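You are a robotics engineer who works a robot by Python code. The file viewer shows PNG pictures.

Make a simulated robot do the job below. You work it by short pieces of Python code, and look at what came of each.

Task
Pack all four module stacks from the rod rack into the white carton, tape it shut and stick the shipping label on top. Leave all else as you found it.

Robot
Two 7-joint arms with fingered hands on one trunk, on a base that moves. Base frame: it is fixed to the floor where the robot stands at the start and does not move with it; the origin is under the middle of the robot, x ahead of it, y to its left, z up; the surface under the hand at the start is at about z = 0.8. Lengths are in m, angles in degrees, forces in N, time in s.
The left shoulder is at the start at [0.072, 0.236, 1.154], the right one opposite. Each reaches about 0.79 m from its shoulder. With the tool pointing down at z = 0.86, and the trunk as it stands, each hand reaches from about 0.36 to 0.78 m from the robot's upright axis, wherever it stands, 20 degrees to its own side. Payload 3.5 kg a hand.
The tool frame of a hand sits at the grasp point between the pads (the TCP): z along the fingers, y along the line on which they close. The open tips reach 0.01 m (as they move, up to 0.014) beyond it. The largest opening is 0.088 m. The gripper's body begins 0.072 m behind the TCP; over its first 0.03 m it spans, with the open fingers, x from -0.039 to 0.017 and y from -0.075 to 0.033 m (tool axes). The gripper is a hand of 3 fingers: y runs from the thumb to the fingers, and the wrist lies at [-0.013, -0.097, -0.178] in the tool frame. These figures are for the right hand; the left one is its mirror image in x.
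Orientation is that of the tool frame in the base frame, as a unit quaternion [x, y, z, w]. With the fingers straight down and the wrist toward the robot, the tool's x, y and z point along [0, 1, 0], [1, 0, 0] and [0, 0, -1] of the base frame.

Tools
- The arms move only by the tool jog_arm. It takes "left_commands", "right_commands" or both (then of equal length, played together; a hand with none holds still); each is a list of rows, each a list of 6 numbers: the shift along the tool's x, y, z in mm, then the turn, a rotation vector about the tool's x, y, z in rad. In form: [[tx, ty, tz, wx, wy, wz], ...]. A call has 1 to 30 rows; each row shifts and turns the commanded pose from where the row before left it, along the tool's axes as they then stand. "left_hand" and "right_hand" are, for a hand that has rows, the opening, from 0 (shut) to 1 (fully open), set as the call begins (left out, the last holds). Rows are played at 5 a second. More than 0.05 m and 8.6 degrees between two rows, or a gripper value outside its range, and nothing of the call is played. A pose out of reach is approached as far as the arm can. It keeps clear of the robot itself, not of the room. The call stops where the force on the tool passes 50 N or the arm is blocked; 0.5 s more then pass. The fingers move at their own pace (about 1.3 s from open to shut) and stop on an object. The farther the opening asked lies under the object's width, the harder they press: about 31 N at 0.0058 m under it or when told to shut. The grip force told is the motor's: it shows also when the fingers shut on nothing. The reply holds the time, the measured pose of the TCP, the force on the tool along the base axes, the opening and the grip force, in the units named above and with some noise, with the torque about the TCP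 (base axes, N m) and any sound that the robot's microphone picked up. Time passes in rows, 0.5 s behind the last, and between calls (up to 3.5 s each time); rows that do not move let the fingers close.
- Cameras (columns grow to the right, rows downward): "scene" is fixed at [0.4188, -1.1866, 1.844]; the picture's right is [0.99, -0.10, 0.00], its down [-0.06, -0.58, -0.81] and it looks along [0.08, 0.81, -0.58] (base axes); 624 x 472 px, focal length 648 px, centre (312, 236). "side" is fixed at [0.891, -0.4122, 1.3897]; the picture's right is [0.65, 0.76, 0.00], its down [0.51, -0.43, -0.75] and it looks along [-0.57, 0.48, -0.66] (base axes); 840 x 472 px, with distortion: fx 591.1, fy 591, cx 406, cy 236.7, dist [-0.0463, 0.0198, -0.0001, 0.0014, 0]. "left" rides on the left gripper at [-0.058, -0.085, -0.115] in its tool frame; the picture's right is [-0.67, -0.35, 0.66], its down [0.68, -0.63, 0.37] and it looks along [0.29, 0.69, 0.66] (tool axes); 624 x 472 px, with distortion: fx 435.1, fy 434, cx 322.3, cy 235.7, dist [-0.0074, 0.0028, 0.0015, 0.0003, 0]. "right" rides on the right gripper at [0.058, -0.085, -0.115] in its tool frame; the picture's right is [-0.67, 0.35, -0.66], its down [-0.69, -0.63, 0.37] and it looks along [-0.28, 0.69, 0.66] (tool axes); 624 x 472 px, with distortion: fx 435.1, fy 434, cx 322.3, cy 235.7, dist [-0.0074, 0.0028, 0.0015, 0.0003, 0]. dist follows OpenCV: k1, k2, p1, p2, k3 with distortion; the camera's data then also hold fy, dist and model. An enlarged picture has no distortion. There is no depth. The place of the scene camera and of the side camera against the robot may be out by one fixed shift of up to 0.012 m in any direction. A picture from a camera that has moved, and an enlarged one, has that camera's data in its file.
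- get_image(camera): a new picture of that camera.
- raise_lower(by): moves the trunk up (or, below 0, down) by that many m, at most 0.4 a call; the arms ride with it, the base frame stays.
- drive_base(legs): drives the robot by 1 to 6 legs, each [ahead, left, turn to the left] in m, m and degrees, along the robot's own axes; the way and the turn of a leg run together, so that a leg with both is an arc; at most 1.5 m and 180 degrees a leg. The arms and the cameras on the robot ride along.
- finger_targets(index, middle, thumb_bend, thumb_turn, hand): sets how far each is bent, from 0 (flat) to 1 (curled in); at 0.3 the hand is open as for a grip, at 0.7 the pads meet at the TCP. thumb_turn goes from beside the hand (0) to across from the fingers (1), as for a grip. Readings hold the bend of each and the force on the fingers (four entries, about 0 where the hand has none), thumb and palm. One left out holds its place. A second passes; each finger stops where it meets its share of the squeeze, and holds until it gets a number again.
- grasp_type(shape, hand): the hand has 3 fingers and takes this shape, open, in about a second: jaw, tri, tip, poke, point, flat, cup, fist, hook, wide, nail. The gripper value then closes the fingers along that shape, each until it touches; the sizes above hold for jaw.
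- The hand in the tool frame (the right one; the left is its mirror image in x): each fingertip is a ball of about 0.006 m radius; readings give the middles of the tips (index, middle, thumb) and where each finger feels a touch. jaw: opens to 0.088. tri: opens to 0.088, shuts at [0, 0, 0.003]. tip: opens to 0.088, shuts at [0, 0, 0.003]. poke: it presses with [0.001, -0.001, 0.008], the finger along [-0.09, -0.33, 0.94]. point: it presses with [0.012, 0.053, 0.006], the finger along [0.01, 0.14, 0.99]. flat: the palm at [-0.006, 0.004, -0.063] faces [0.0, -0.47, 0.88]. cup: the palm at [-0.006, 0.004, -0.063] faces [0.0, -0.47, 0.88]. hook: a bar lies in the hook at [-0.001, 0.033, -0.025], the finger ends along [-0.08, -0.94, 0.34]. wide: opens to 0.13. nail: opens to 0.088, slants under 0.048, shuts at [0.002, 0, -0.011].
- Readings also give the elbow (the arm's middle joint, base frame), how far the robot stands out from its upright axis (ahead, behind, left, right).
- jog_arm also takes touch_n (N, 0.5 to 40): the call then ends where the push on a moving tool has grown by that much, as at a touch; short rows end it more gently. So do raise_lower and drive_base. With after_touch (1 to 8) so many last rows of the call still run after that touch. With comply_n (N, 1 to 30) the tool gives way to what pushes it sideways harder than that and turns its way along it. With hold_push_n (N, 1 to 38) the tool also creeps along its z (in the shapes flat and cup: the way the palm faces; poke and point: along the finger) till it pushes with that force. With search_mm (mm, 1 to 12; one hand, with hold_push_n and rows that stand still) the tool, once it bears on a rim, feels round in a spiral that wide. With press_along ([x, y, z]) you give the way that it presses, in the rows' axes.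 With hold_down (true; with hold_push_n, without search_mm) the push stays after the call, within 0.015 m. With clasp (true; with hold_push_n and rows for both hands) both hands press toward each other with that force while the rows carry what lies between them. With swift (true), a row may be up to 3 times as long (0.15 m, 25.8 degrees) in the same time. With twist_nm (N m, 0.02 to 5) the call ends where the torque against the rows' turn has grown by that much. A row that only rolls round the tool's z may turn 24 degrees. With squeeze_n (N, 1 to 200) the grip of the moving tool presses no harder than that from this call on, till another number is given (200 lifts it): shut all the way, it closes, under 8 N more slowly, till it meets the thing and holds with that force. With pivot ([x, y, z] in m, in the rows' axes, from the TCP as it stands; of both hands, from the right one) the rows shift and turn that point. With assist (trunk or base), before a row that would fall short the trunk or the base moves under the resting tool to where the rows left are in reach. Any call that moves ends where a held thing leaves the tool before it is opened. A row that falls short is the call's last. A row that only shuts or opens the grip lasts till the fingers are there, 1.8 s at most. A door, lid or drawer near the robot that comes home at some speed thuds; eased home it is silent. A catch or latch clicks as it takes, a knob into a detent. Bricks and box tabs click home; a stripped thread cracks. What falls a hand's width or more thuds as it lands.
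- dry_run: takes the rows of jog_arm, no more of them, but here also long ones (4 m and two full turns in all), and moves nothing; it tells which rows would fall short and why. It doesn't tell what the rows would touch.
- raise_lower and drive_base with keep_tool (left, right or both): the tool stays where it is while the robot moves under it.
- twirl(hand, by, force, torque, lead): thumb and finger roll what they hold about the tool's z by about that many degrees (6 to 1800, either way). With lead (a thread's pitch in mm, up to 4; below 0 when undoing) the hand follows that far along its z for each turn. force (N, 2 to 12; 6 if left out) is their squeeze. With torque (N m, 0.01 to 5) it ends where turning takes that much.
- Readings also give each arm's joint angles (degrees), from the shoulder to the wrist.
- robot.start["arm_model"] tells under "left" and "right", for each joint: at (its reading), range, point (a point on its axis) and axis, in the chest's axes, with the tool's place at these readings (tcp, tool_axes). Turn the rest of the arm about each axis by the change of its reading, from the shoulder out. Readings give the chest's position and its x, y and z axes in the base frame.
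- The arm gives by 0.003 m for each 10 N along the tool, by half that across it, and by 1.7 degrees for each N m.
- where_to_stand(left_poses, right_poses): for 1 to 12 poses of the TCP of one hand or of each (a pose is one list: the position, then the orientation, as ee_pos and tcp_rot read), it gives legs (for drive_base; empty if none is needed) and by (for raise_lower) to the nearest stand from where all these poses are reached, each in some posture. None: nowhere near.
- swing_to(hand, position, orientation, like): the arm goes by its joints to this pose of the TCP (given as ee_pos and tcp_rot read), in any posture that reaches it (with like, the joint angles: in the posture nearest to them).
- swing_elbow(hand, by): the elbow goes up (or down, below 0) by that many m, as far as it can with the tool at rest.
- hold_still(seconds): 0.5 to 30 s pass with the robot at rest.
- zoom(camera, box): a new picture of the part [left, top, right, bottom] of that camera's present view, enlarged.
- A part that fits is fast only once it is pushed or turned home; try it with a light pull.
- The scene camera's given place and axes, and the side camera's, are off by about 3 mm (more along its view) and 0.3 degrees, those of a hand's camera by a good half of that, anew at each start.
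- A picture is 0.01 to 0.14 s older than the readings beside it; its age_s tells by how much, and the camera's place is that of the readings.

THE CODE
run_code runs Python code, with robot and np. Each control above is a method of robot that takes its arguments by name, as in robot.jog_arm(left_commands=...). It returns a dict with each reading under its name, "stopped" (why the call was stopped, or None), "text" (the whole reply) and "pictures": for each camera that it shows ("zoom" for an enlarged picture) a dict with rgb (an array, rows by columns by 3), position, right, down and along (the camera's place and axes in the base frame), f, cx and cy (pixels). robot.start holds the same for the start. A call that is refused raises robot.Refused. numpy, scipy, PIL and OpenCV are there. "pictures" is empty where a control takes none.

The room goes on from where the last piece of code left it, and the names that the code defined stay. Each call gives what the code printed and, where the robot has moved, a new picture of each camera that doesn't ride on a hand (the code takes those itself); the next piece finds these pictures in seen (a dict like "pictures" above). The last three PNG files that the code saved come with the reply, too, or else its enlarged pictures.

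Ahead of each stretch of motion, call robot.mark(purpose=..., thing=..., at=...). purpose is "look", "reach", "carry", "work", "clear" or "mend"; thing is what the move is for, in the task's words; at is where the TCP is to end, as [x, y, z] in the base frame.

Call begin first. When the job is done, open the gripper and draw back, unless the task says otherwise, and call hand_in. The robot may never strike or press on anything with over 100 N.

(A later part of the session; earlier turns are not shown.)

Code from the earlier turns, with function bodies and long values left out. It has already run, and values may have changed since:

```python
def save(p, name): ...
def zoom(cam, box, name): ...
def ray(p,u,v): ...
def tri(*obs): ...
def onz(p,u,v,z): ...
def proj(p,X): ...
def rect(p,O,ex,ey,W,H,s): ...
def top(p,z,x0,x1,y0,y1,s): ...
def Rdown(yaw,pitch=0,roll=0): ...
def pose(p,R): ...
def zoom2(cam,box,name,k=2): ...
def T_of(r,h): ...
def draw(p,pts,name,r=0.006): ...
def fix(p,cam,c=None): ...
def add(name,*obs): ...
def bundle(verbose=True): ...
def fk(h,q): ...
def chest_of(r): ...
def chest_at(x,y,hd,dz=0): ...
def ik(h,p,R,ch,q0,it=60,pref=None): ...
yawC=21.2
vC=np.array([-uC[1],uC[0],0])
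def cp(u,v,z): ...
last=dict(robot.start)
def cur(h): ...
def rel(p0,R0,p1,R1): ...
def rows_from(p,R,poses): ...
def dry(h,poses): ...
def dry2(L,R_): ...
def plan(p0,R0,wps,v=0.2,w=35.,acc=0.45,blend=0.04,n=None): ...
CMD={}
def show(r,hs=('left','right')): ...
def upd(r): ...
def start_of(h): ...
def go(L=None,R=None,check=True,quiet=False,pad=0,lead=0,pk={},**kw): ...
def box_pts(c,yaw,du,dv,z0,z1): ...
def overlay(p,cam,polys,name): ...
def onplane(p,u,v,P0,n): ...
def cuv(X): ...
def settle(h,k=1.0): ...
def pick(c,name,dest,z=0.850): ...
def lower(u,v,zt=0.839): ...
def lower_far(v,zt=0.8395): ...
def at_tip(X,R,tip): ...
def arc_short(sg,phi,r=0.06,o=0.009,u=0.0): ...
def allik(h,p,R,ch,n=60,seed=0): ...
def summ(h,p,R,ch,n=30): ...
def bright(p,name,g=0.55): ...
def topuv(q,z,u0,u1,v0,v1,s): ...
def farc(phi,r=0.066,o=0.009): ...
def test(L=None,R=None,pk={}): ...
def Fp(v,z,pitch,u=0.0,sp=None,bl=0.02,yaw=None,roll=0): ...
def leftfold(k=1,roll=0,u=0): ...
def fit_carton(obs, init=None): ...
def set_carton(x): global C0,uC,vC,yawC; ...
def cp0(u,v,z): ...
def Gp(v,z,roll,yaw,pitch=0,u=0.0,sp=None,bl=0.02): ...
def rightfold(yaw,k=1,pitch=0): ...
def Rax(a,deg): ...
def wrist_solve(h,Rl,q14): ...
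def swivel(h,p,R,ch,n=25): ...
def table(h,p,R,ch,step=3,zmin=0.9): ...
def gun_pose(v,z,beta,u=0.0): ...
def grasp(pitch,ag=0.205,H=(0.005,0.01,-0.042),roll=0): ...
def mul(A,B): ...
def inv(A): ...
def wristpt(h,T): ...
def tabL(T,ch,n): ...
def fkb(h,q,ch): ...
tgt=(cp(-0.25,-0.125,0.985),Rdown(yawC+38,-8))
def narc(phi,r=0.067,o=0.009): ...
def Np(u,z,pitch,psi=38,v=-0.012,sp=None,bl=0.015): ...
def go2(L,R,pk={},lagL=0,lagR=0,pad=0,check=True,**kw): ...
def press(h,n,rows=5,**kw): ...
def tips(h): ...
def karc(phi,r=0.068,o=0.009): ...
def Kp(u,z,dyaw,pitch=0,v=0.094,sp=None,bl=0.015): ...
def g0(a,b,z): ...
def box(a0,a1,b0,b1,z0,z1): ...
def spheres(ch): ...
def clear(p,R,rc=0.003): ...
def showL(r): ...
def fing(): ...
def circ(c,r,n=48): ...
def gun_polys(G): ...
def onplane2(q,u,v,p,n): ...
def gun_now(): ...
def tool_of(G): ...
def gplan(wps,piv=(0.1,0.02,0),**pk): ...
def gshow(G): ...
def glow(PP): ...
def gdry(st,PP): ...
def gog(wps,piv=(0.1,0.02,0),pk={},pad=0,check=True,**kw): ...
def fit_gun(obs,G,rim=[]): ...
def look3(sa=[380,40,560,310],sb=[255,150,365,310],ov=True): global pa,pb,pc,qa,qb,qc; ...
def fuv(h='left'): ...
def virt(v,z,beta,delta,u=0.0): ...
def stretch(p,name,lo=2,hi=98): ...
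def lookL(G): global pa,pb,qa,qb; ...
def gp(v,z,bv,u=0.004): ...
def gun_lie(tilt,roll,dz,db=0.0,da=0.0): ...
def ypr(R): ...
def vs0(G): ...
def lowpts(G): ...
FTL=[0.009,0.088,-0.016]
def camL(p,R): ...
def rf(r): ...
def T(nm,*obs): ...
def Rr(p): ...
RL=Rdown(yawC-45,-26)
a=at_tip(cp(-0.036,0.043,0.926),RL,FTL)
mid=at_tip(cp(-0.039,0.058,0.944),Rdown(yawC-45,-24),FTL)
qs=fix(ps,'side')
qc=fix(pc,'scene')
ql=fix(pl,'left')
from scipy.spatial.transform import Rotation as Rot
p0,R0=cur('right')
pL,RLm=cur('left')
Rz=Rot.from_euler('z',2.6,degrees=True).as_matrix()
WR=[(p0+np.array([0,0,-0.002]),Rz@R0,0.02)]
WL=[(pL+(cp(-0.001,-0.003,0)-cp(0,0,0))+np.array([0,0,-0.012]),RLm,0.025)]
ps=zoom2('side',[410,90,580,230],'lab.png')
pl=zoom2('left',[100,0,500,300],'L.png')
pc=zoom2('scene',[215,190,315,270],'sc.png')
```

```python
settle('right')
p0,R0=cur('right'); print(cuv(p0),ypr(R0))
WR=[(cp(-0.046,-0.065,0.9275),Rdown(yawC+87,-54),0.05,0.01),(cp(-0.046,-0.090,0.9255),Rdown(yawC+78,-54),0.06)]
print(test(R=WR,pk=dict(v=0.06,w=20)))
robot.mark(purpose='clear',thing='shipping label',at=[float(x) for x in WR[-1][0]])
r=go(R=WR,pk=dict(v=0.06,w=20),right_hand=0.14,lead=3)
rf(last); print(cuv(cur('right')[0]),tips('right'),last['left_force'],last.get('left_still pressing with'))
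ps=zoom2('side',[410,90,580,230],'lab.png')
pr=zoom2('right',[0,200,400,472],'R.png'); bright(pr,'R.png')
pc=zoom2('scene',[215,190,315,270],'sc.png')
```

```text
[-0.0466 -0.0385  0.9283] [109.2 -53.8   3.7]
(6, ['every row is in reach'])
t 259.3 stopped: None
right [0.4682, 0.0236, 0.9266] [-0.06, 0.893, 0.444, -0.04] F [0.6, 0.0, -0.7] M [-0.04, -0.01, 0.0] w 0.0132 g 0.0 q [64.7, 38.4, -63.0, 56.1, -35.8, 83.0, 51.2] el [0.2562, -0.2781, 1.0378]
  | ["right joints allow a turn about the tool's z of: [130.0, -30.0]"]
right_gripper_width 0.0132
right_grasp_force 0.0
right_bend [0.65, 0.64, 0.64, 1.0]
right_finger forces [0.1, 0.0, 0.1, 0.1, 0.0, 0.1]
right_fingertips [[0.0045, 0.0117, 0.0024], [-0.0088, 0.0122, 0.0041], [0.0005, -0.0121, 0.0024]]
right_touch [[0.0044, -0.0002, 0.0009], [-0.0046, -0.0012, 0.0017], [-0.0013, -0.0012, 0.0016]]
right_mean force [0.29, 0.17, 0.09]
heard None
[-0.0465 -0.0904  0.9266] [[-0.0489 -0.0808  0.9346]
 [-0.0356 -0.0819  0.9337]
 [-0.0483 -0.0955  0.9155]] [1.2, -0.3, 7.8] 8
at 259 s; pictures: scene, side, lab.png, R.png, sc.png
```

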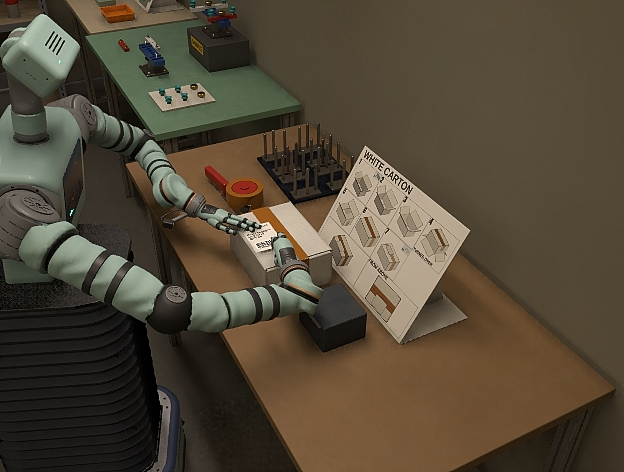

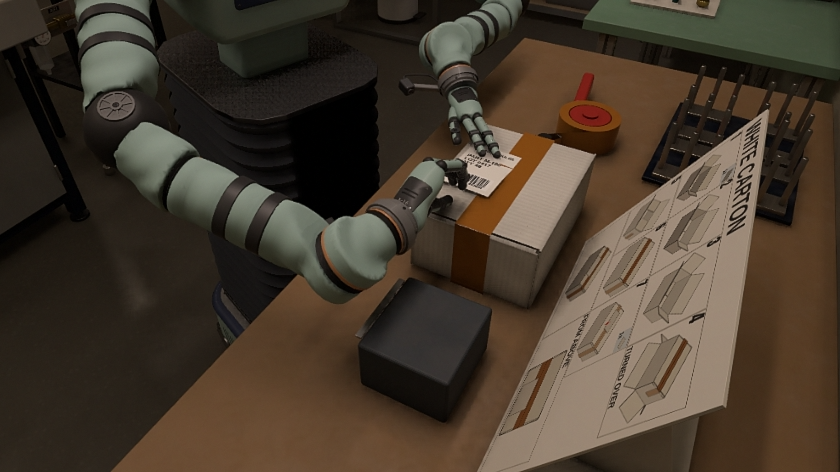

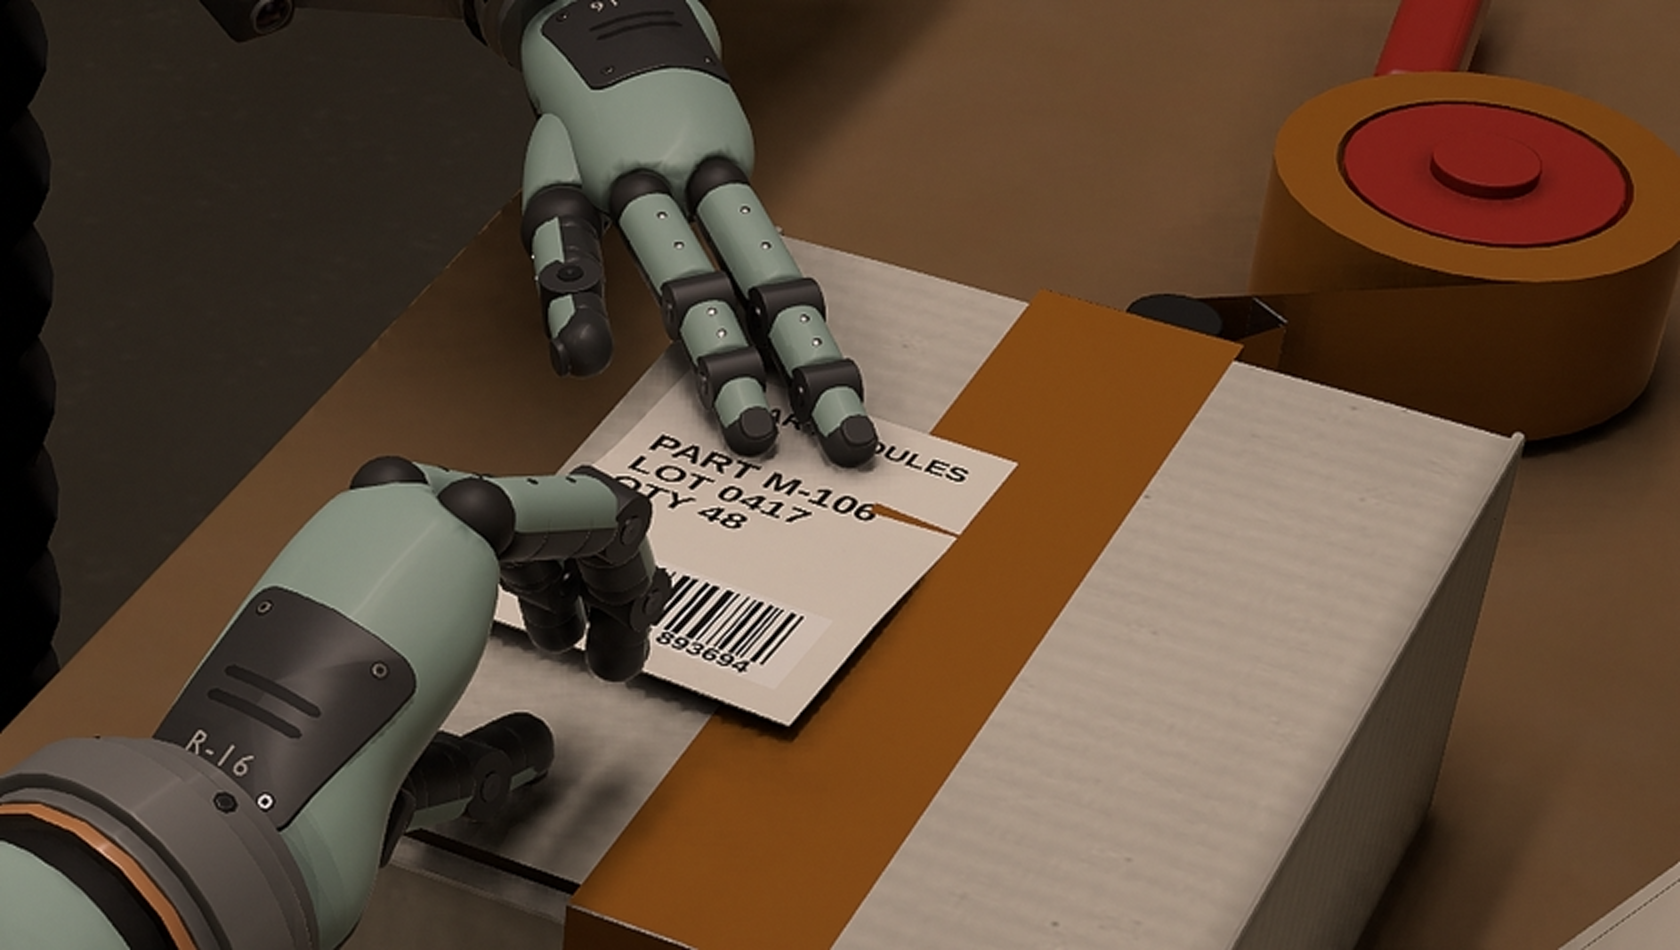

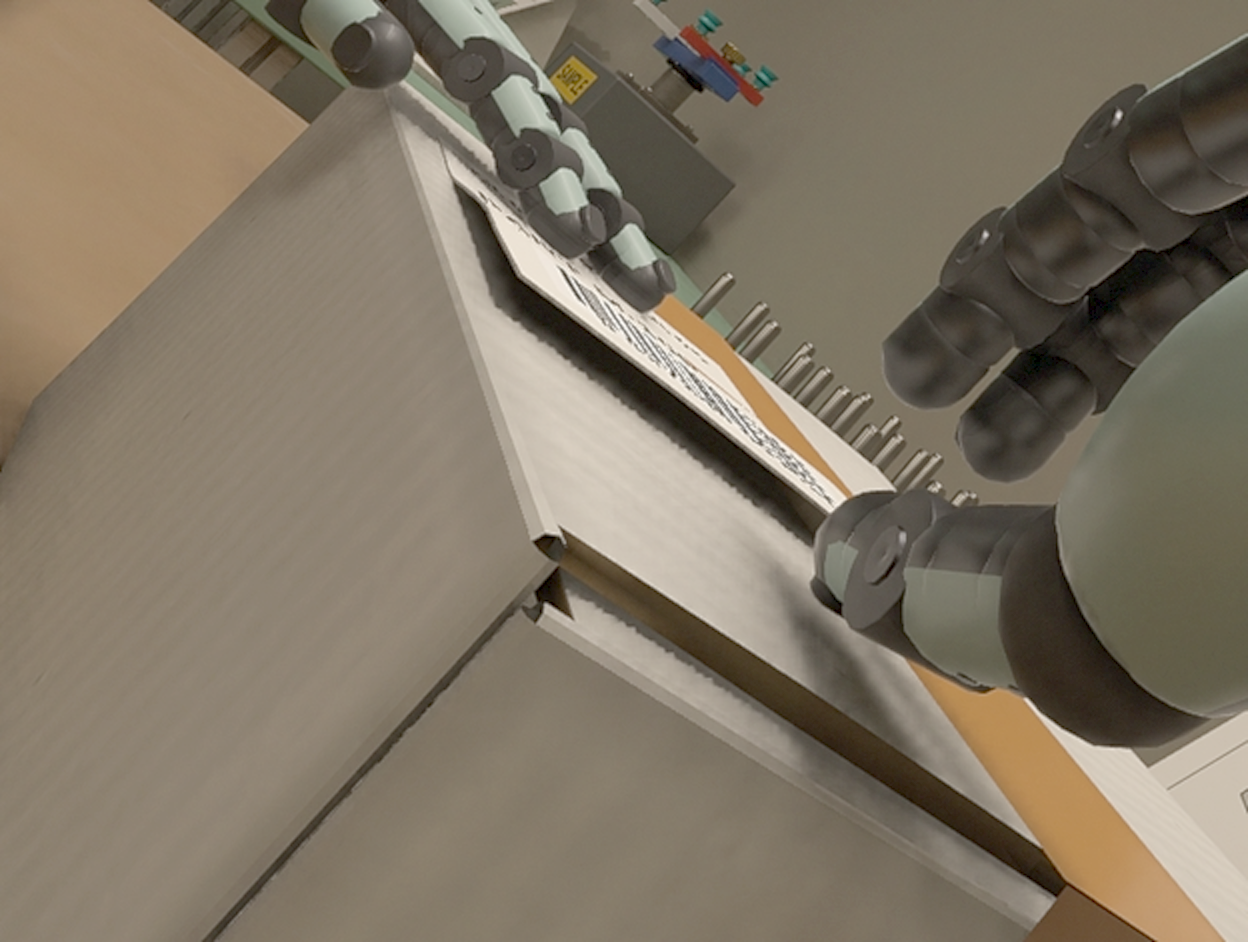

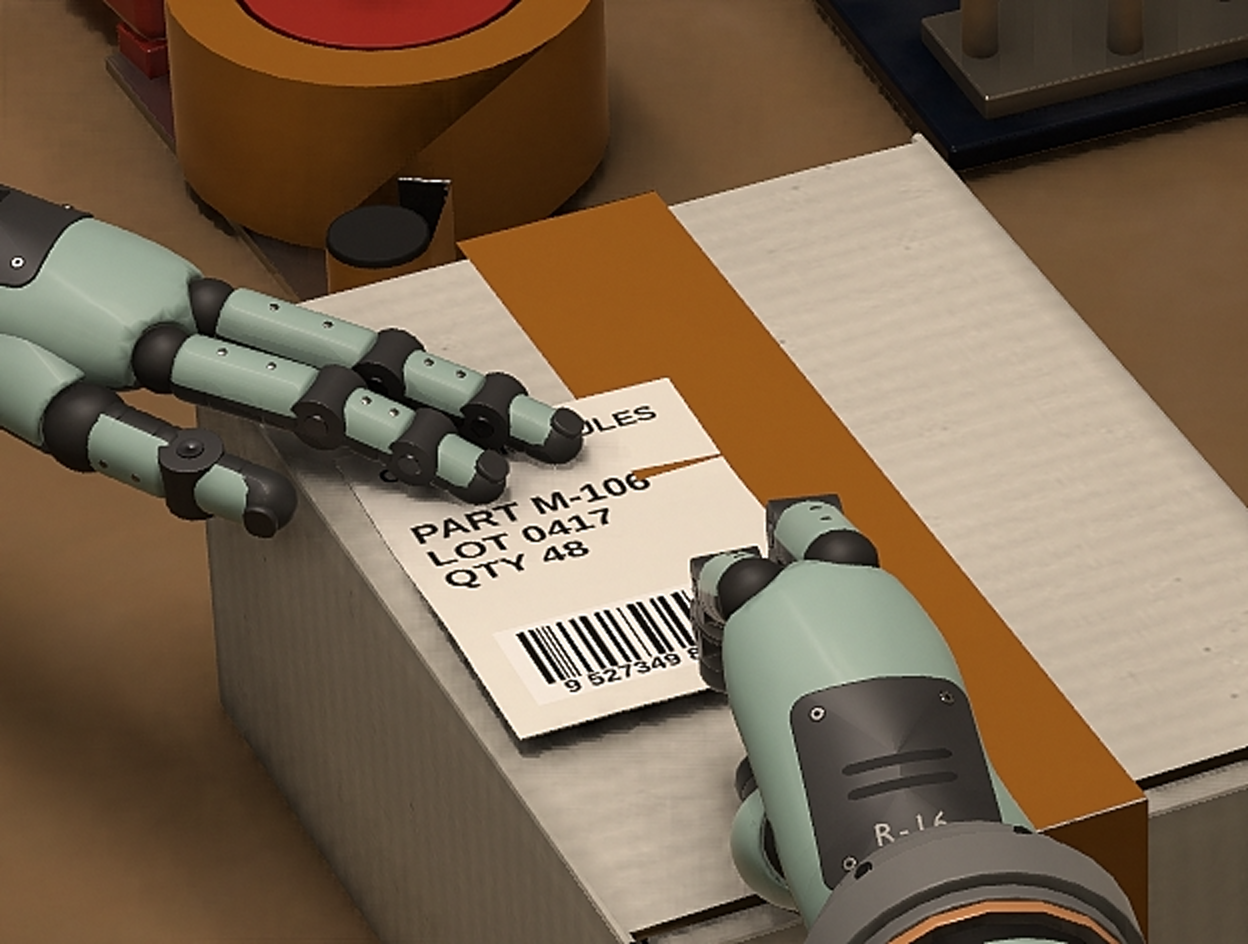

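```python
pL,RLm=cur('left')
robot.mark(purpose='work',thing='shipping label',at=[float(x) for x in pL-0.082*np.append(vC[:2],0)])
r=press('right',10,rows=5)
print(tips('right'),last['right_finger forces'])
pL,RLm=cur('left')
d=RLm.T@(-np.append(vC[:2],0))
steps=[4,7,9,9,9,9,9,9,8,6,3,0,0]
rows=[[float(x) for x in d*s]+[0,0,0] for s in steps]
r=robot.jog_arm(left_commands=rows,hold_push_n=8,press_along=[float(x) for x in RLm.T@np.array([0,0,-1.0])]); upd(r); CMD.pop('left',None); show(r)
print(r.get('heard'),tips('left'),last['left_finger forces'],last['left_mean force'],last['right_force'])
ps=zoom2('side',[410,90,580,230],'lab.png')
pr=zoom2('right',[0,200,400,472],'R.png'); bright(pr,'R.png')
pc=zoom2('scene',[215,190,315,270],'sc.png')
```

```text
t 260.8 stopped: None
right [0.4686, 0.0237, 0.9184] [-0.059, 0.893, 0.445, -0.039] F [-0.2, -2.1, 8.3] M [-0.06, 0.01, 0.0] w 0.0121 g 0.1 q [64.6, 37.2, -63.3, 53.7, -36.4, 84.6, 49.6] el [0.2555, -0.2764, 1.0358]
  | ["right joints allow a turn about the tool's z of: [130.0, -30.0]"]
[[-0.0485 -0.0808  0.9264]
 [-0.0352 -0.082   0.9255]
 [-0.048  -0.0946  0.911 ]] [0.0, 0.0, 0.0, 0.0, 8.6, 0.1]
t 263.9 stopped: None
left [0.3901, 0.0959, 0.8509] [0.812, 0.531, 0.131, 0.204] F [0.7, 3.8, 9.4] M [-0.41, -0.55, 0.25] w 0.0001 g 0.1 q [35.3, 34.9, -56.0, 121.6, 9.8, -73.1, 80.2] el [0.1462, 0.4439, 0.9266]
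right [0.4686, 0.0264, 0.924] [-0.059, 0.891, 0.448, -0.04] F [-0.9, 2.5, 9.4] M [0.02, 0.04, 0.03] w 0.0123 g 0.0 q [64.6, 37.7, -62.9, 54.9, -35.9, 83.7, 50.5] el [0.2547, -0.2785, 1.0368]
  | ["left joints allow a turn about the tool's z of: [170.0, -60.0]"]
None [[-0.0565 -0.0447  0.9075]
 [-0.0365 -0.0387  0.9072]
 [-0.1009 -0.0361  0.909 ]] [5.3, 3.9, 0.1, 0.0, 0.1, 0.1] [-0.67, 3.74, 8.81] [-0.9, 2.5, 9.4]
at 264 s; pictures: scene, side, lab.png, R.png, sc.png
```

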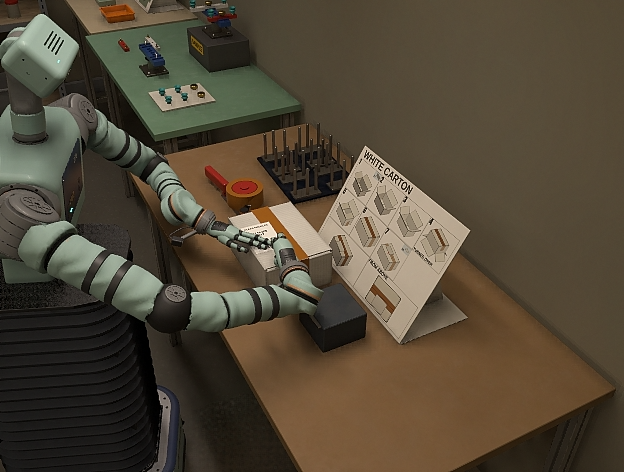

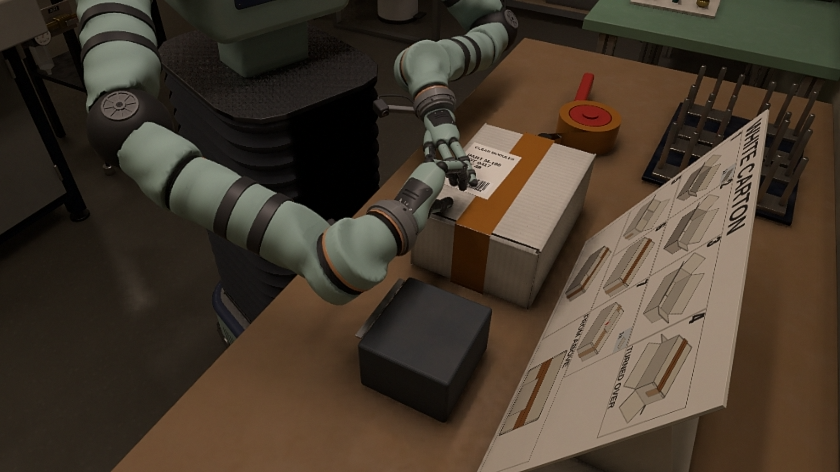

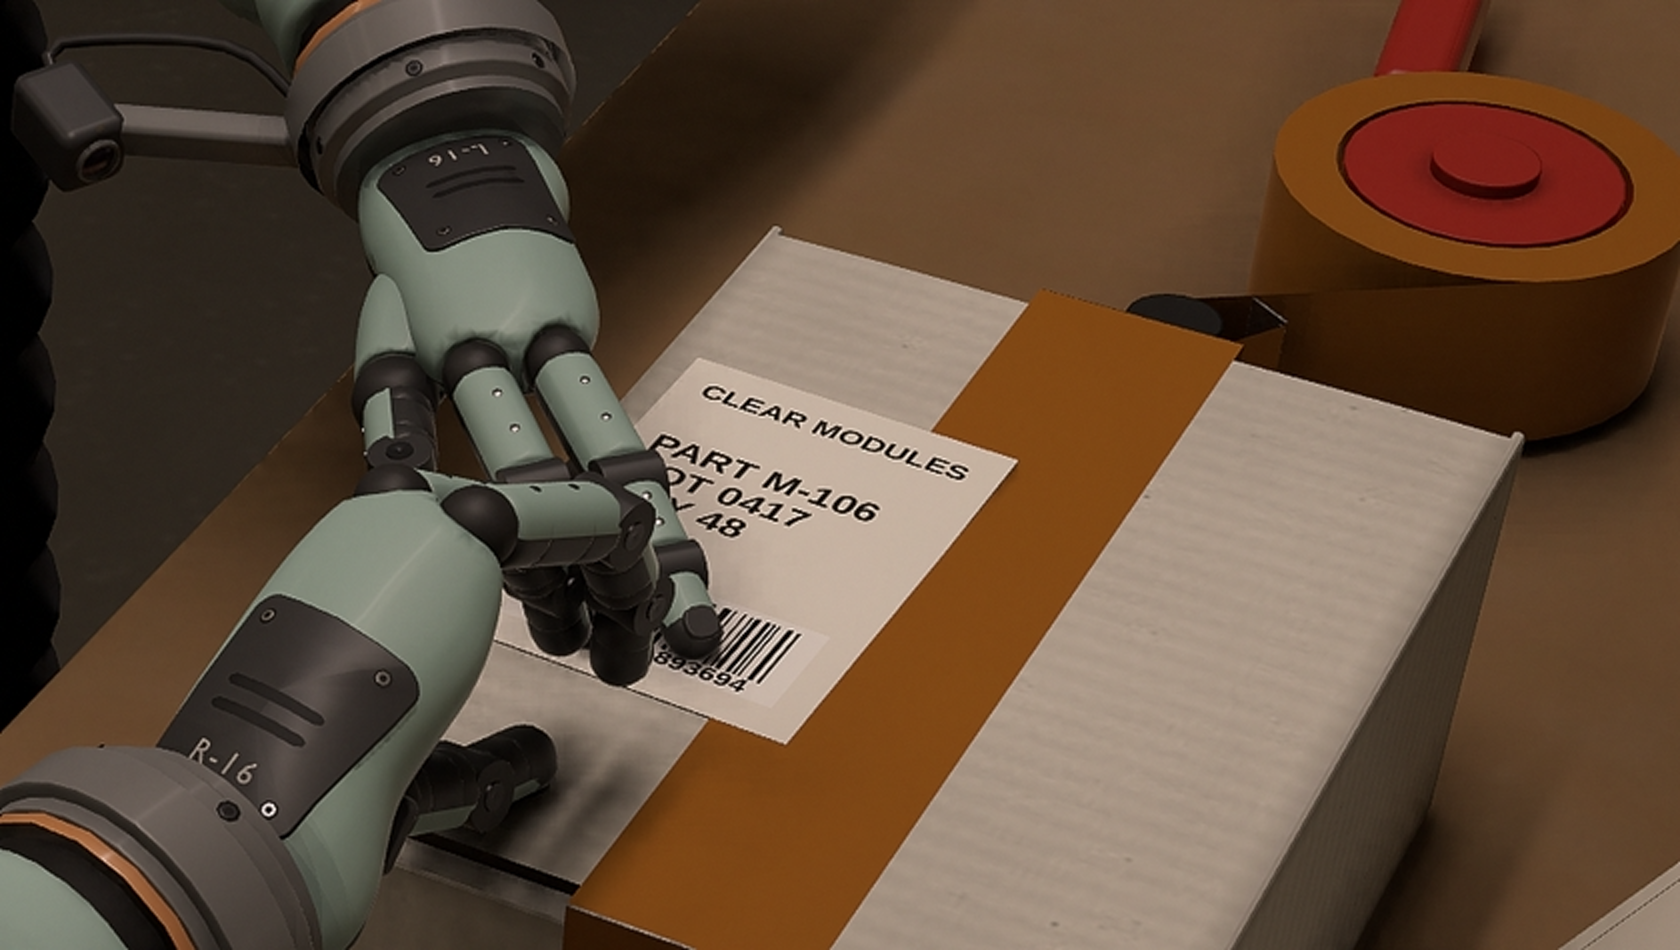

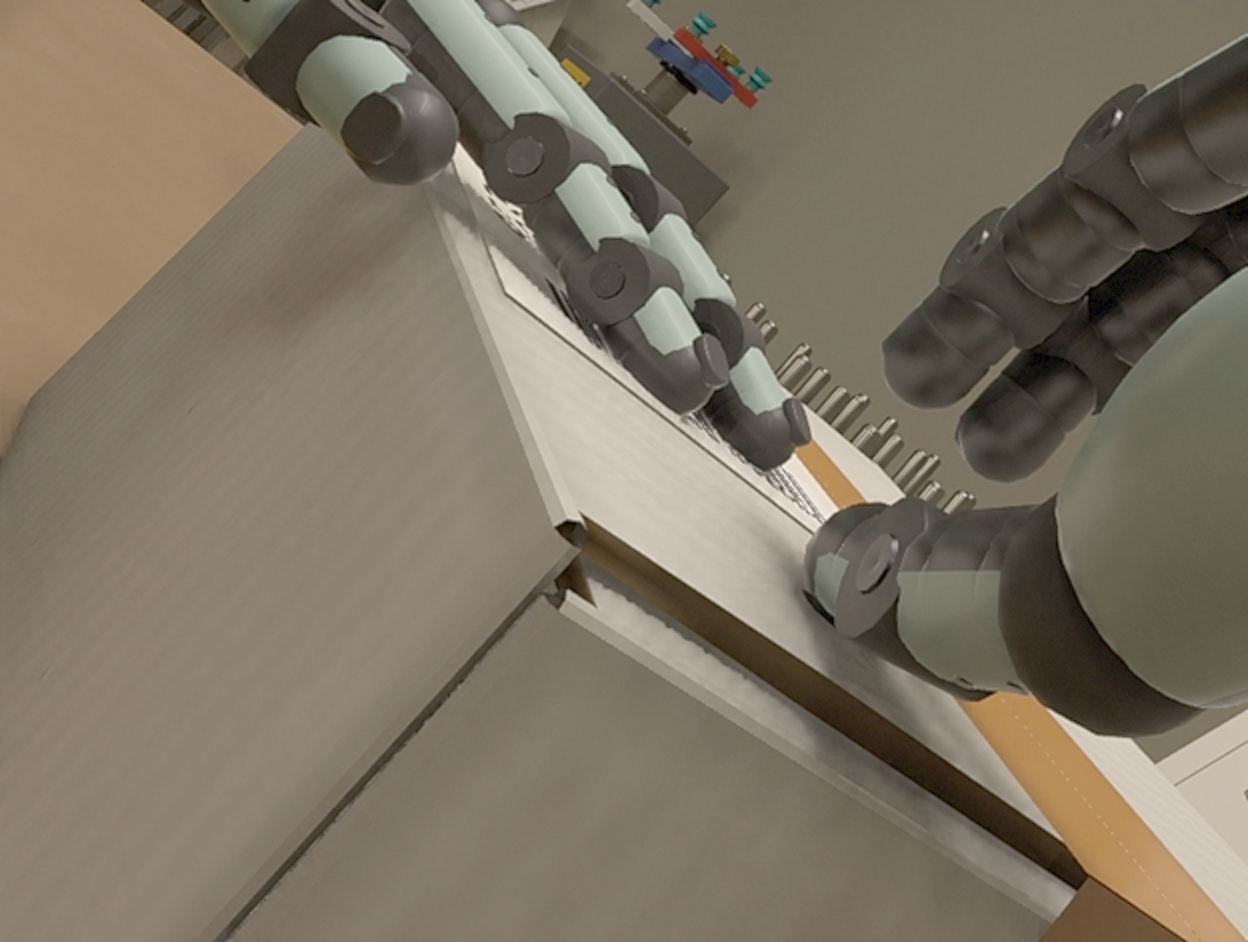

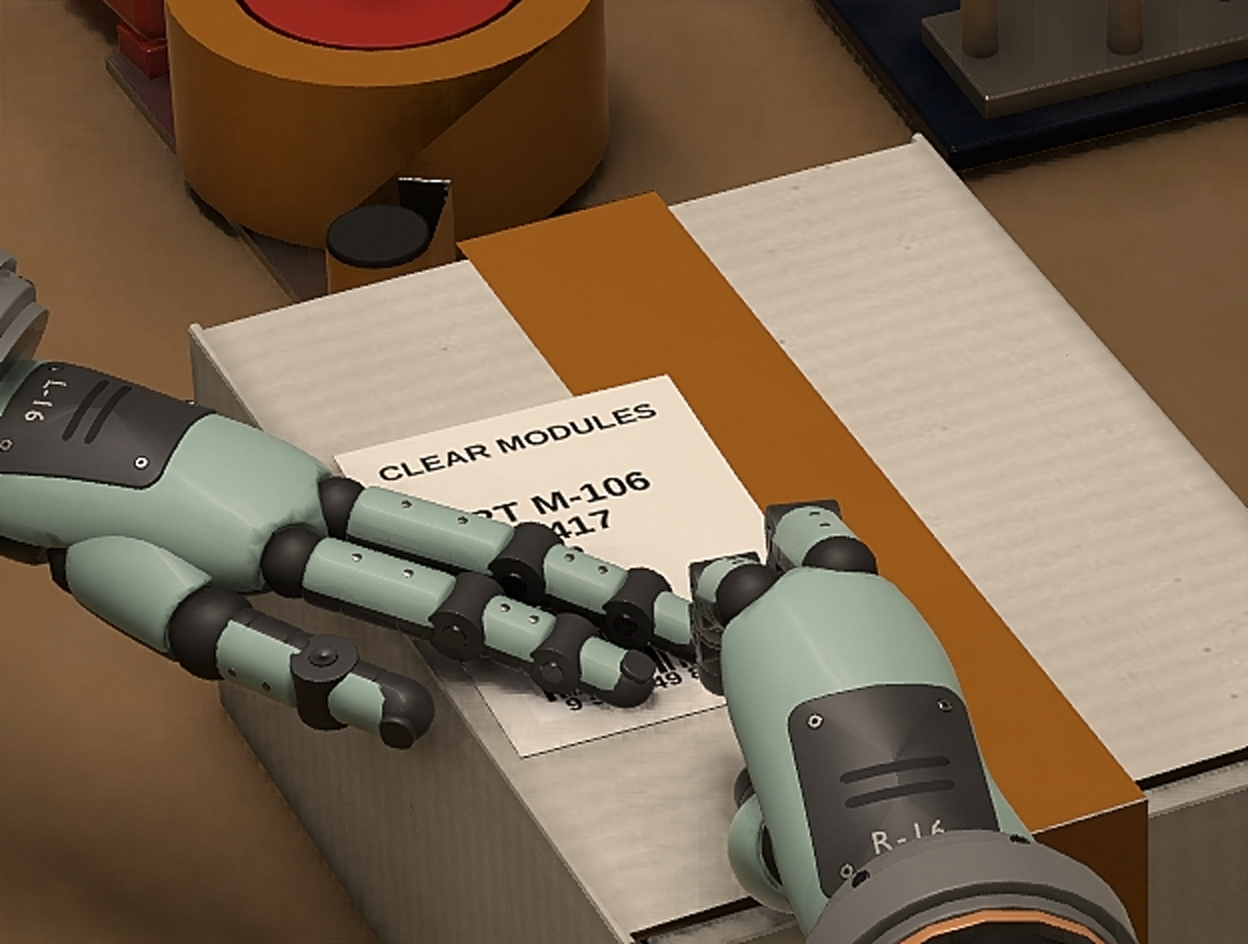

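```python
settle('left')
pL,RLm=cur('left')
tgt=pL+(cp(-0.02,0.035,0)-cp(0,0,0))+np.array([0,0,0.05])
robot.mark(purpose='clear',thing='shipping label',at=[float(x) for x in tgt])
r=go(L=[(pL+np.array([0,0,0.02]),RLm,0.06,0.01),(tgt,RLm,0.1)],pk=dict(v=0.1,w=20))
print(last.get('heard'))
ps=zoom2('side',[430,130,540,220],'lab.png')
pr=zoom2('right',[120,230,300,390],'R.png'); bright(pr,'R.png')
pl=zoom2('left',[200,0,624,320],'L.png')
```

```text
Traceback (most recent call last):
  File "code140", line 1, in <module>
    settle('left')
    ~~~~~~^^^^^^^^
  File "code31", line 3, in settle
    CMD[h]=(cur(h)[0]*k+CMD[h][0]*(1-k),CMD[h][1])
                        ~~~^^^
KeyError: 'left'
at 264 s; pictures: none, as the robot has not moved
```

```python
pL,RLm=cur('left')
tgt=pL+(cp(-0.02,0.035,0)-cp(0,0,0))+np.array([0,0,0.05])
robot.mark(purpose='clear',thing='shipping label',at=[float(x) for x in tgt])
r=go(L=[(pL+np.array([0,0,0.02]),RLm,0.06,0.01),(tgt,RLm,0.1)],pk=dict(v=0.1,w=20))
print(last.get('heard'))
ps=zoom2('side',[430,130,540,220],'lab.png')
pr=zoom2('right',[120,230,300,390],'R.png'); bright(pr,'R.png')
pl=zoom2('left',[200,0,624,320],'L.png')
```

```text
t 266.2 stopped: None
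left [0.3607, 0.1203, 0.8981] [0.816, 0.529, 0.126, 0.196] F [-0.4, 0.5, 0.2] M [-0.01, -0.01, 0.01] w 0.0001 g 0.1 q [34.5, 39.9, -51.7, 134.4, 20.2, -83.3, 80.1] el [0.1444, 0.4668, 0.9386]
  | ["left joints allow a turn about the tool's z of: [80.0, -60.0]"]
None
at 266 s; pictures: scene, side, lab.png, R.png, L.png
```

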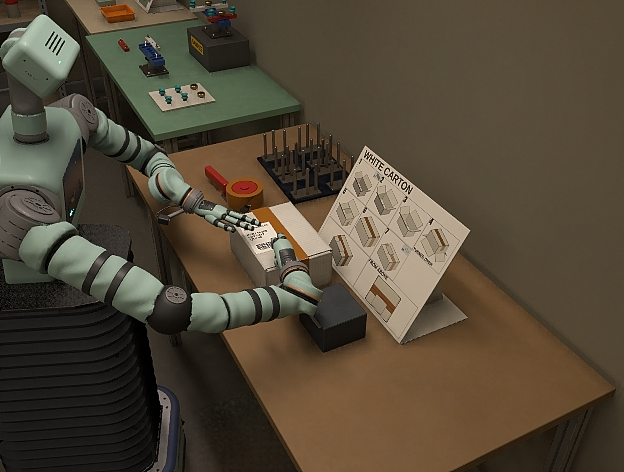

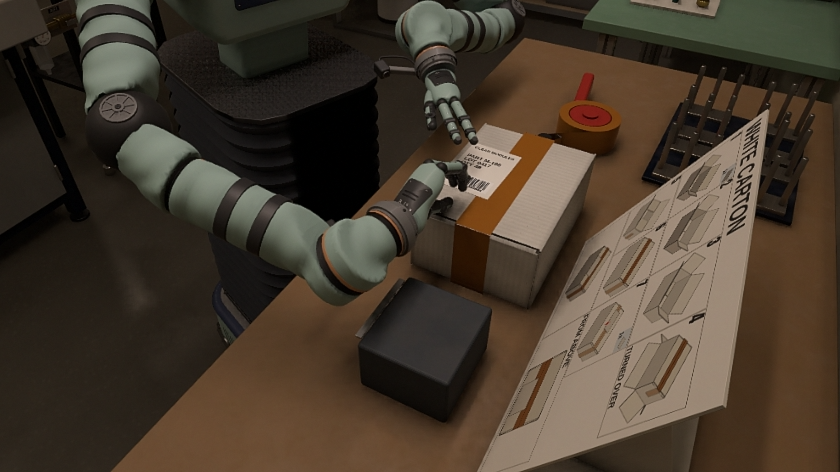

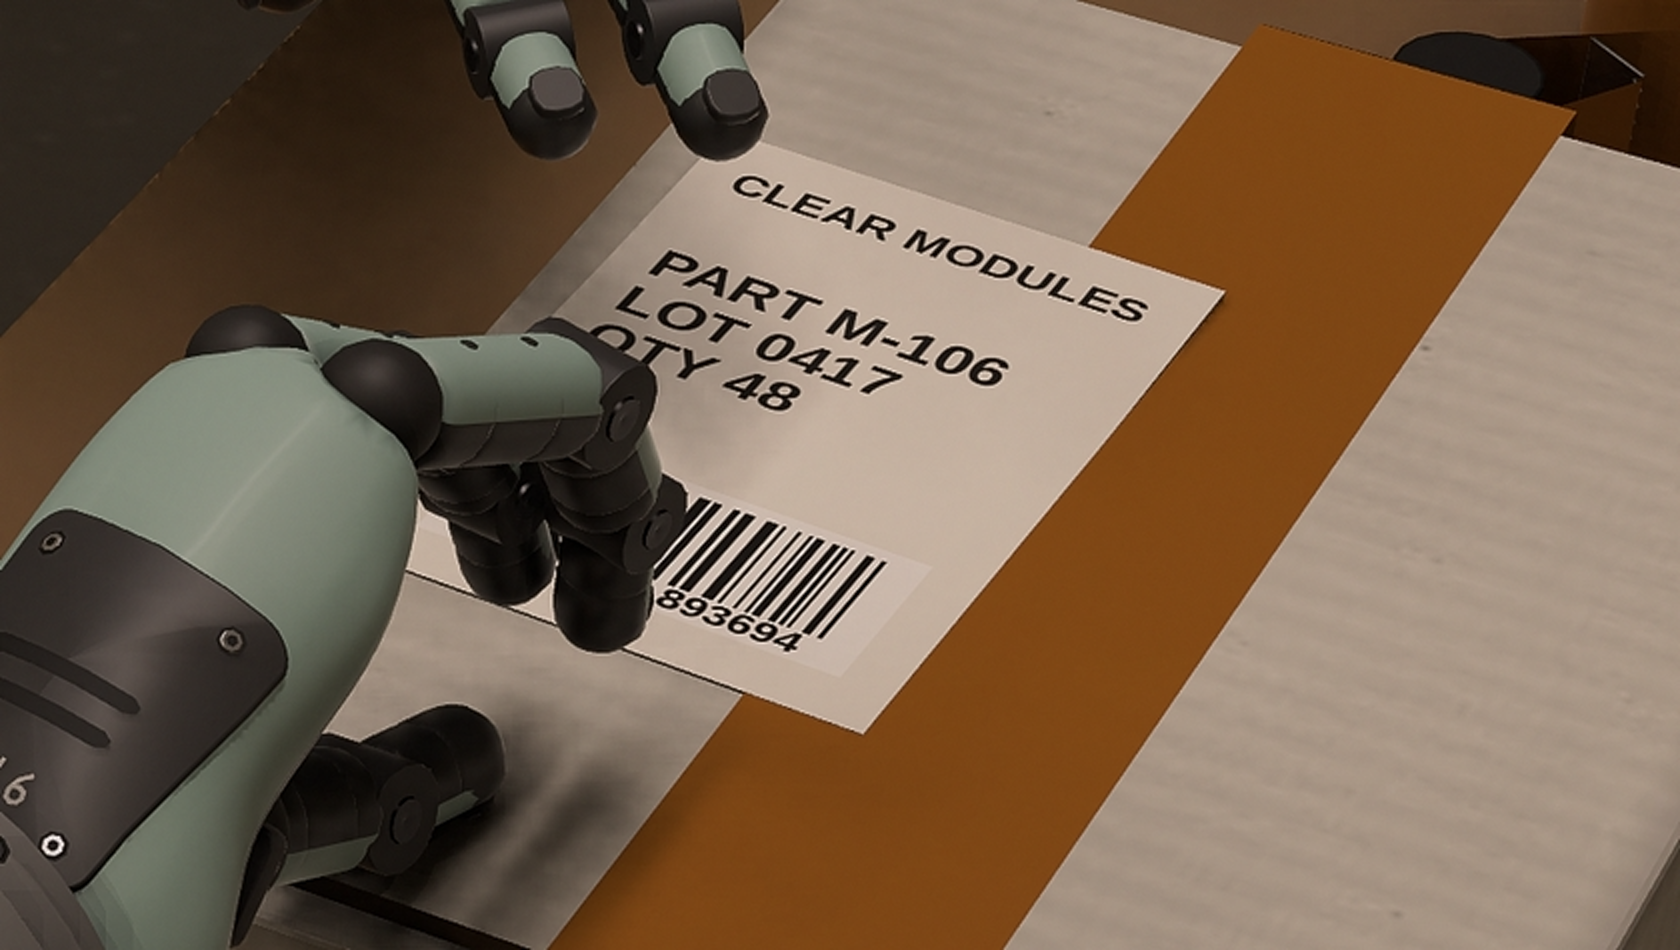

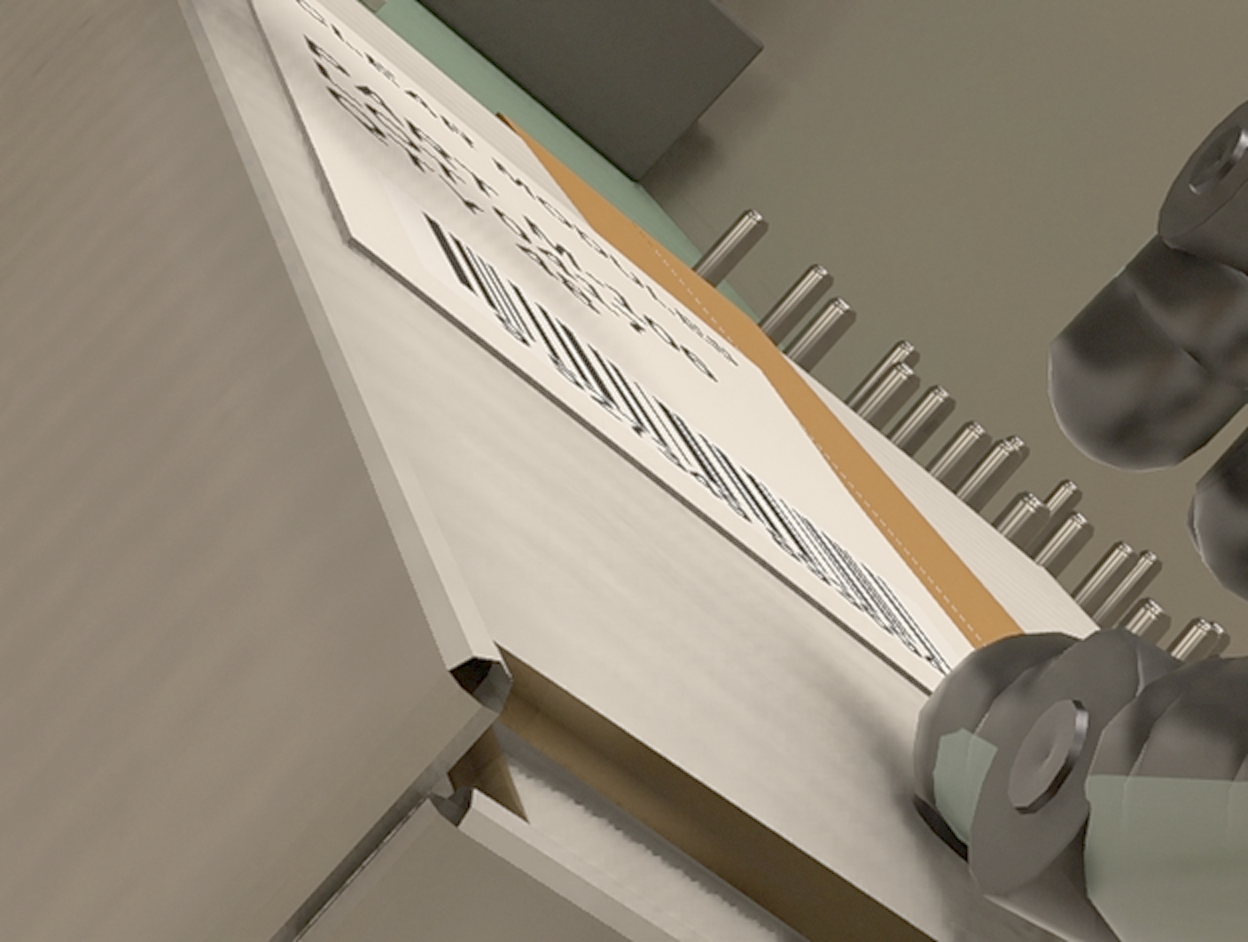

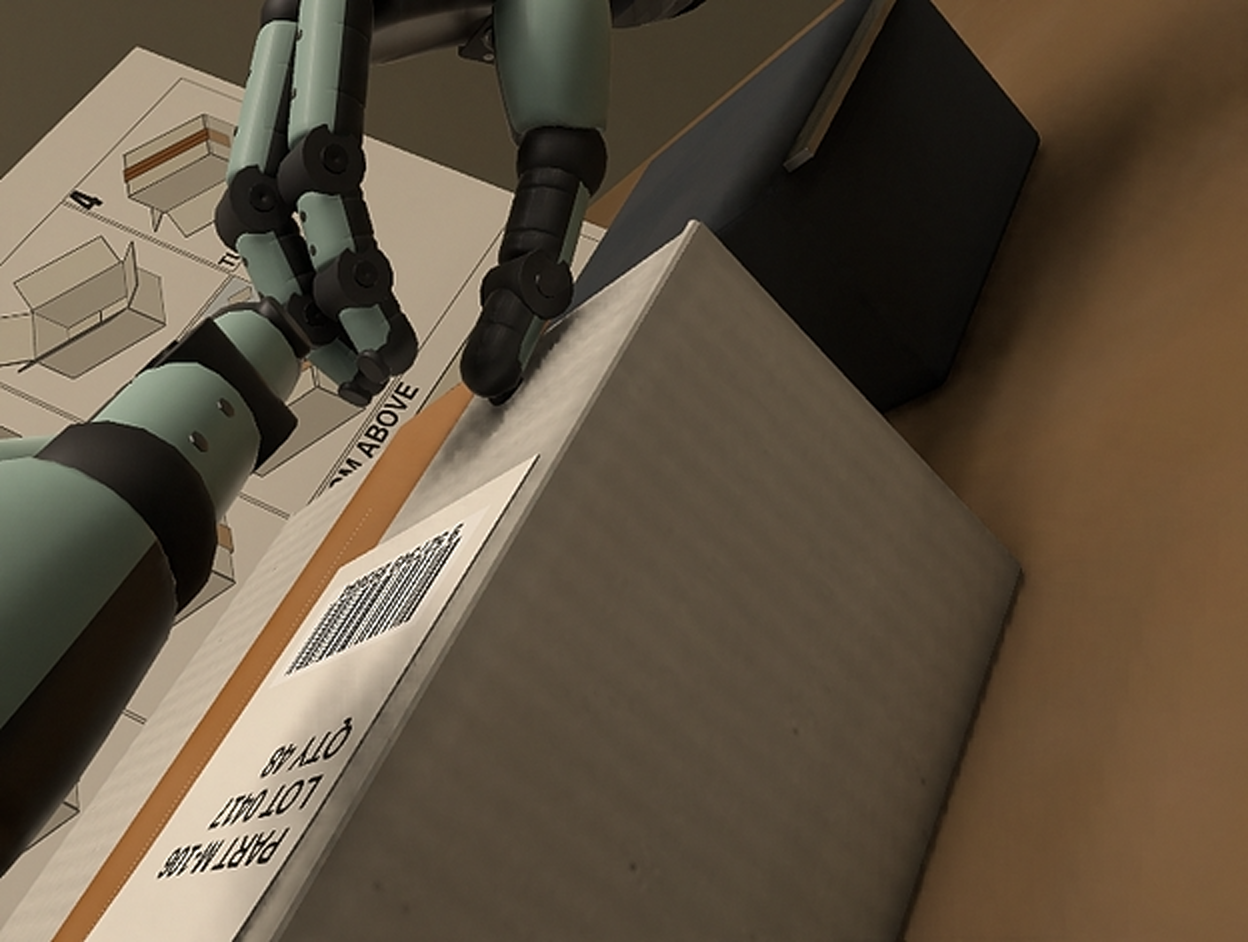

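```python
pl=zoom2('left',[200,230,360,400],'L.png'); bright(pl,'L.png')
pr=zoom2('right',[110,200,250,310],'R.png'); bright(pr,'R.png')
ps=zoom2('side',[470,135,530,185],'lab.png'); bright(ps,'lab.png')
```

```text
at 266 s; pictures: L.png, R.png, lab.png
```

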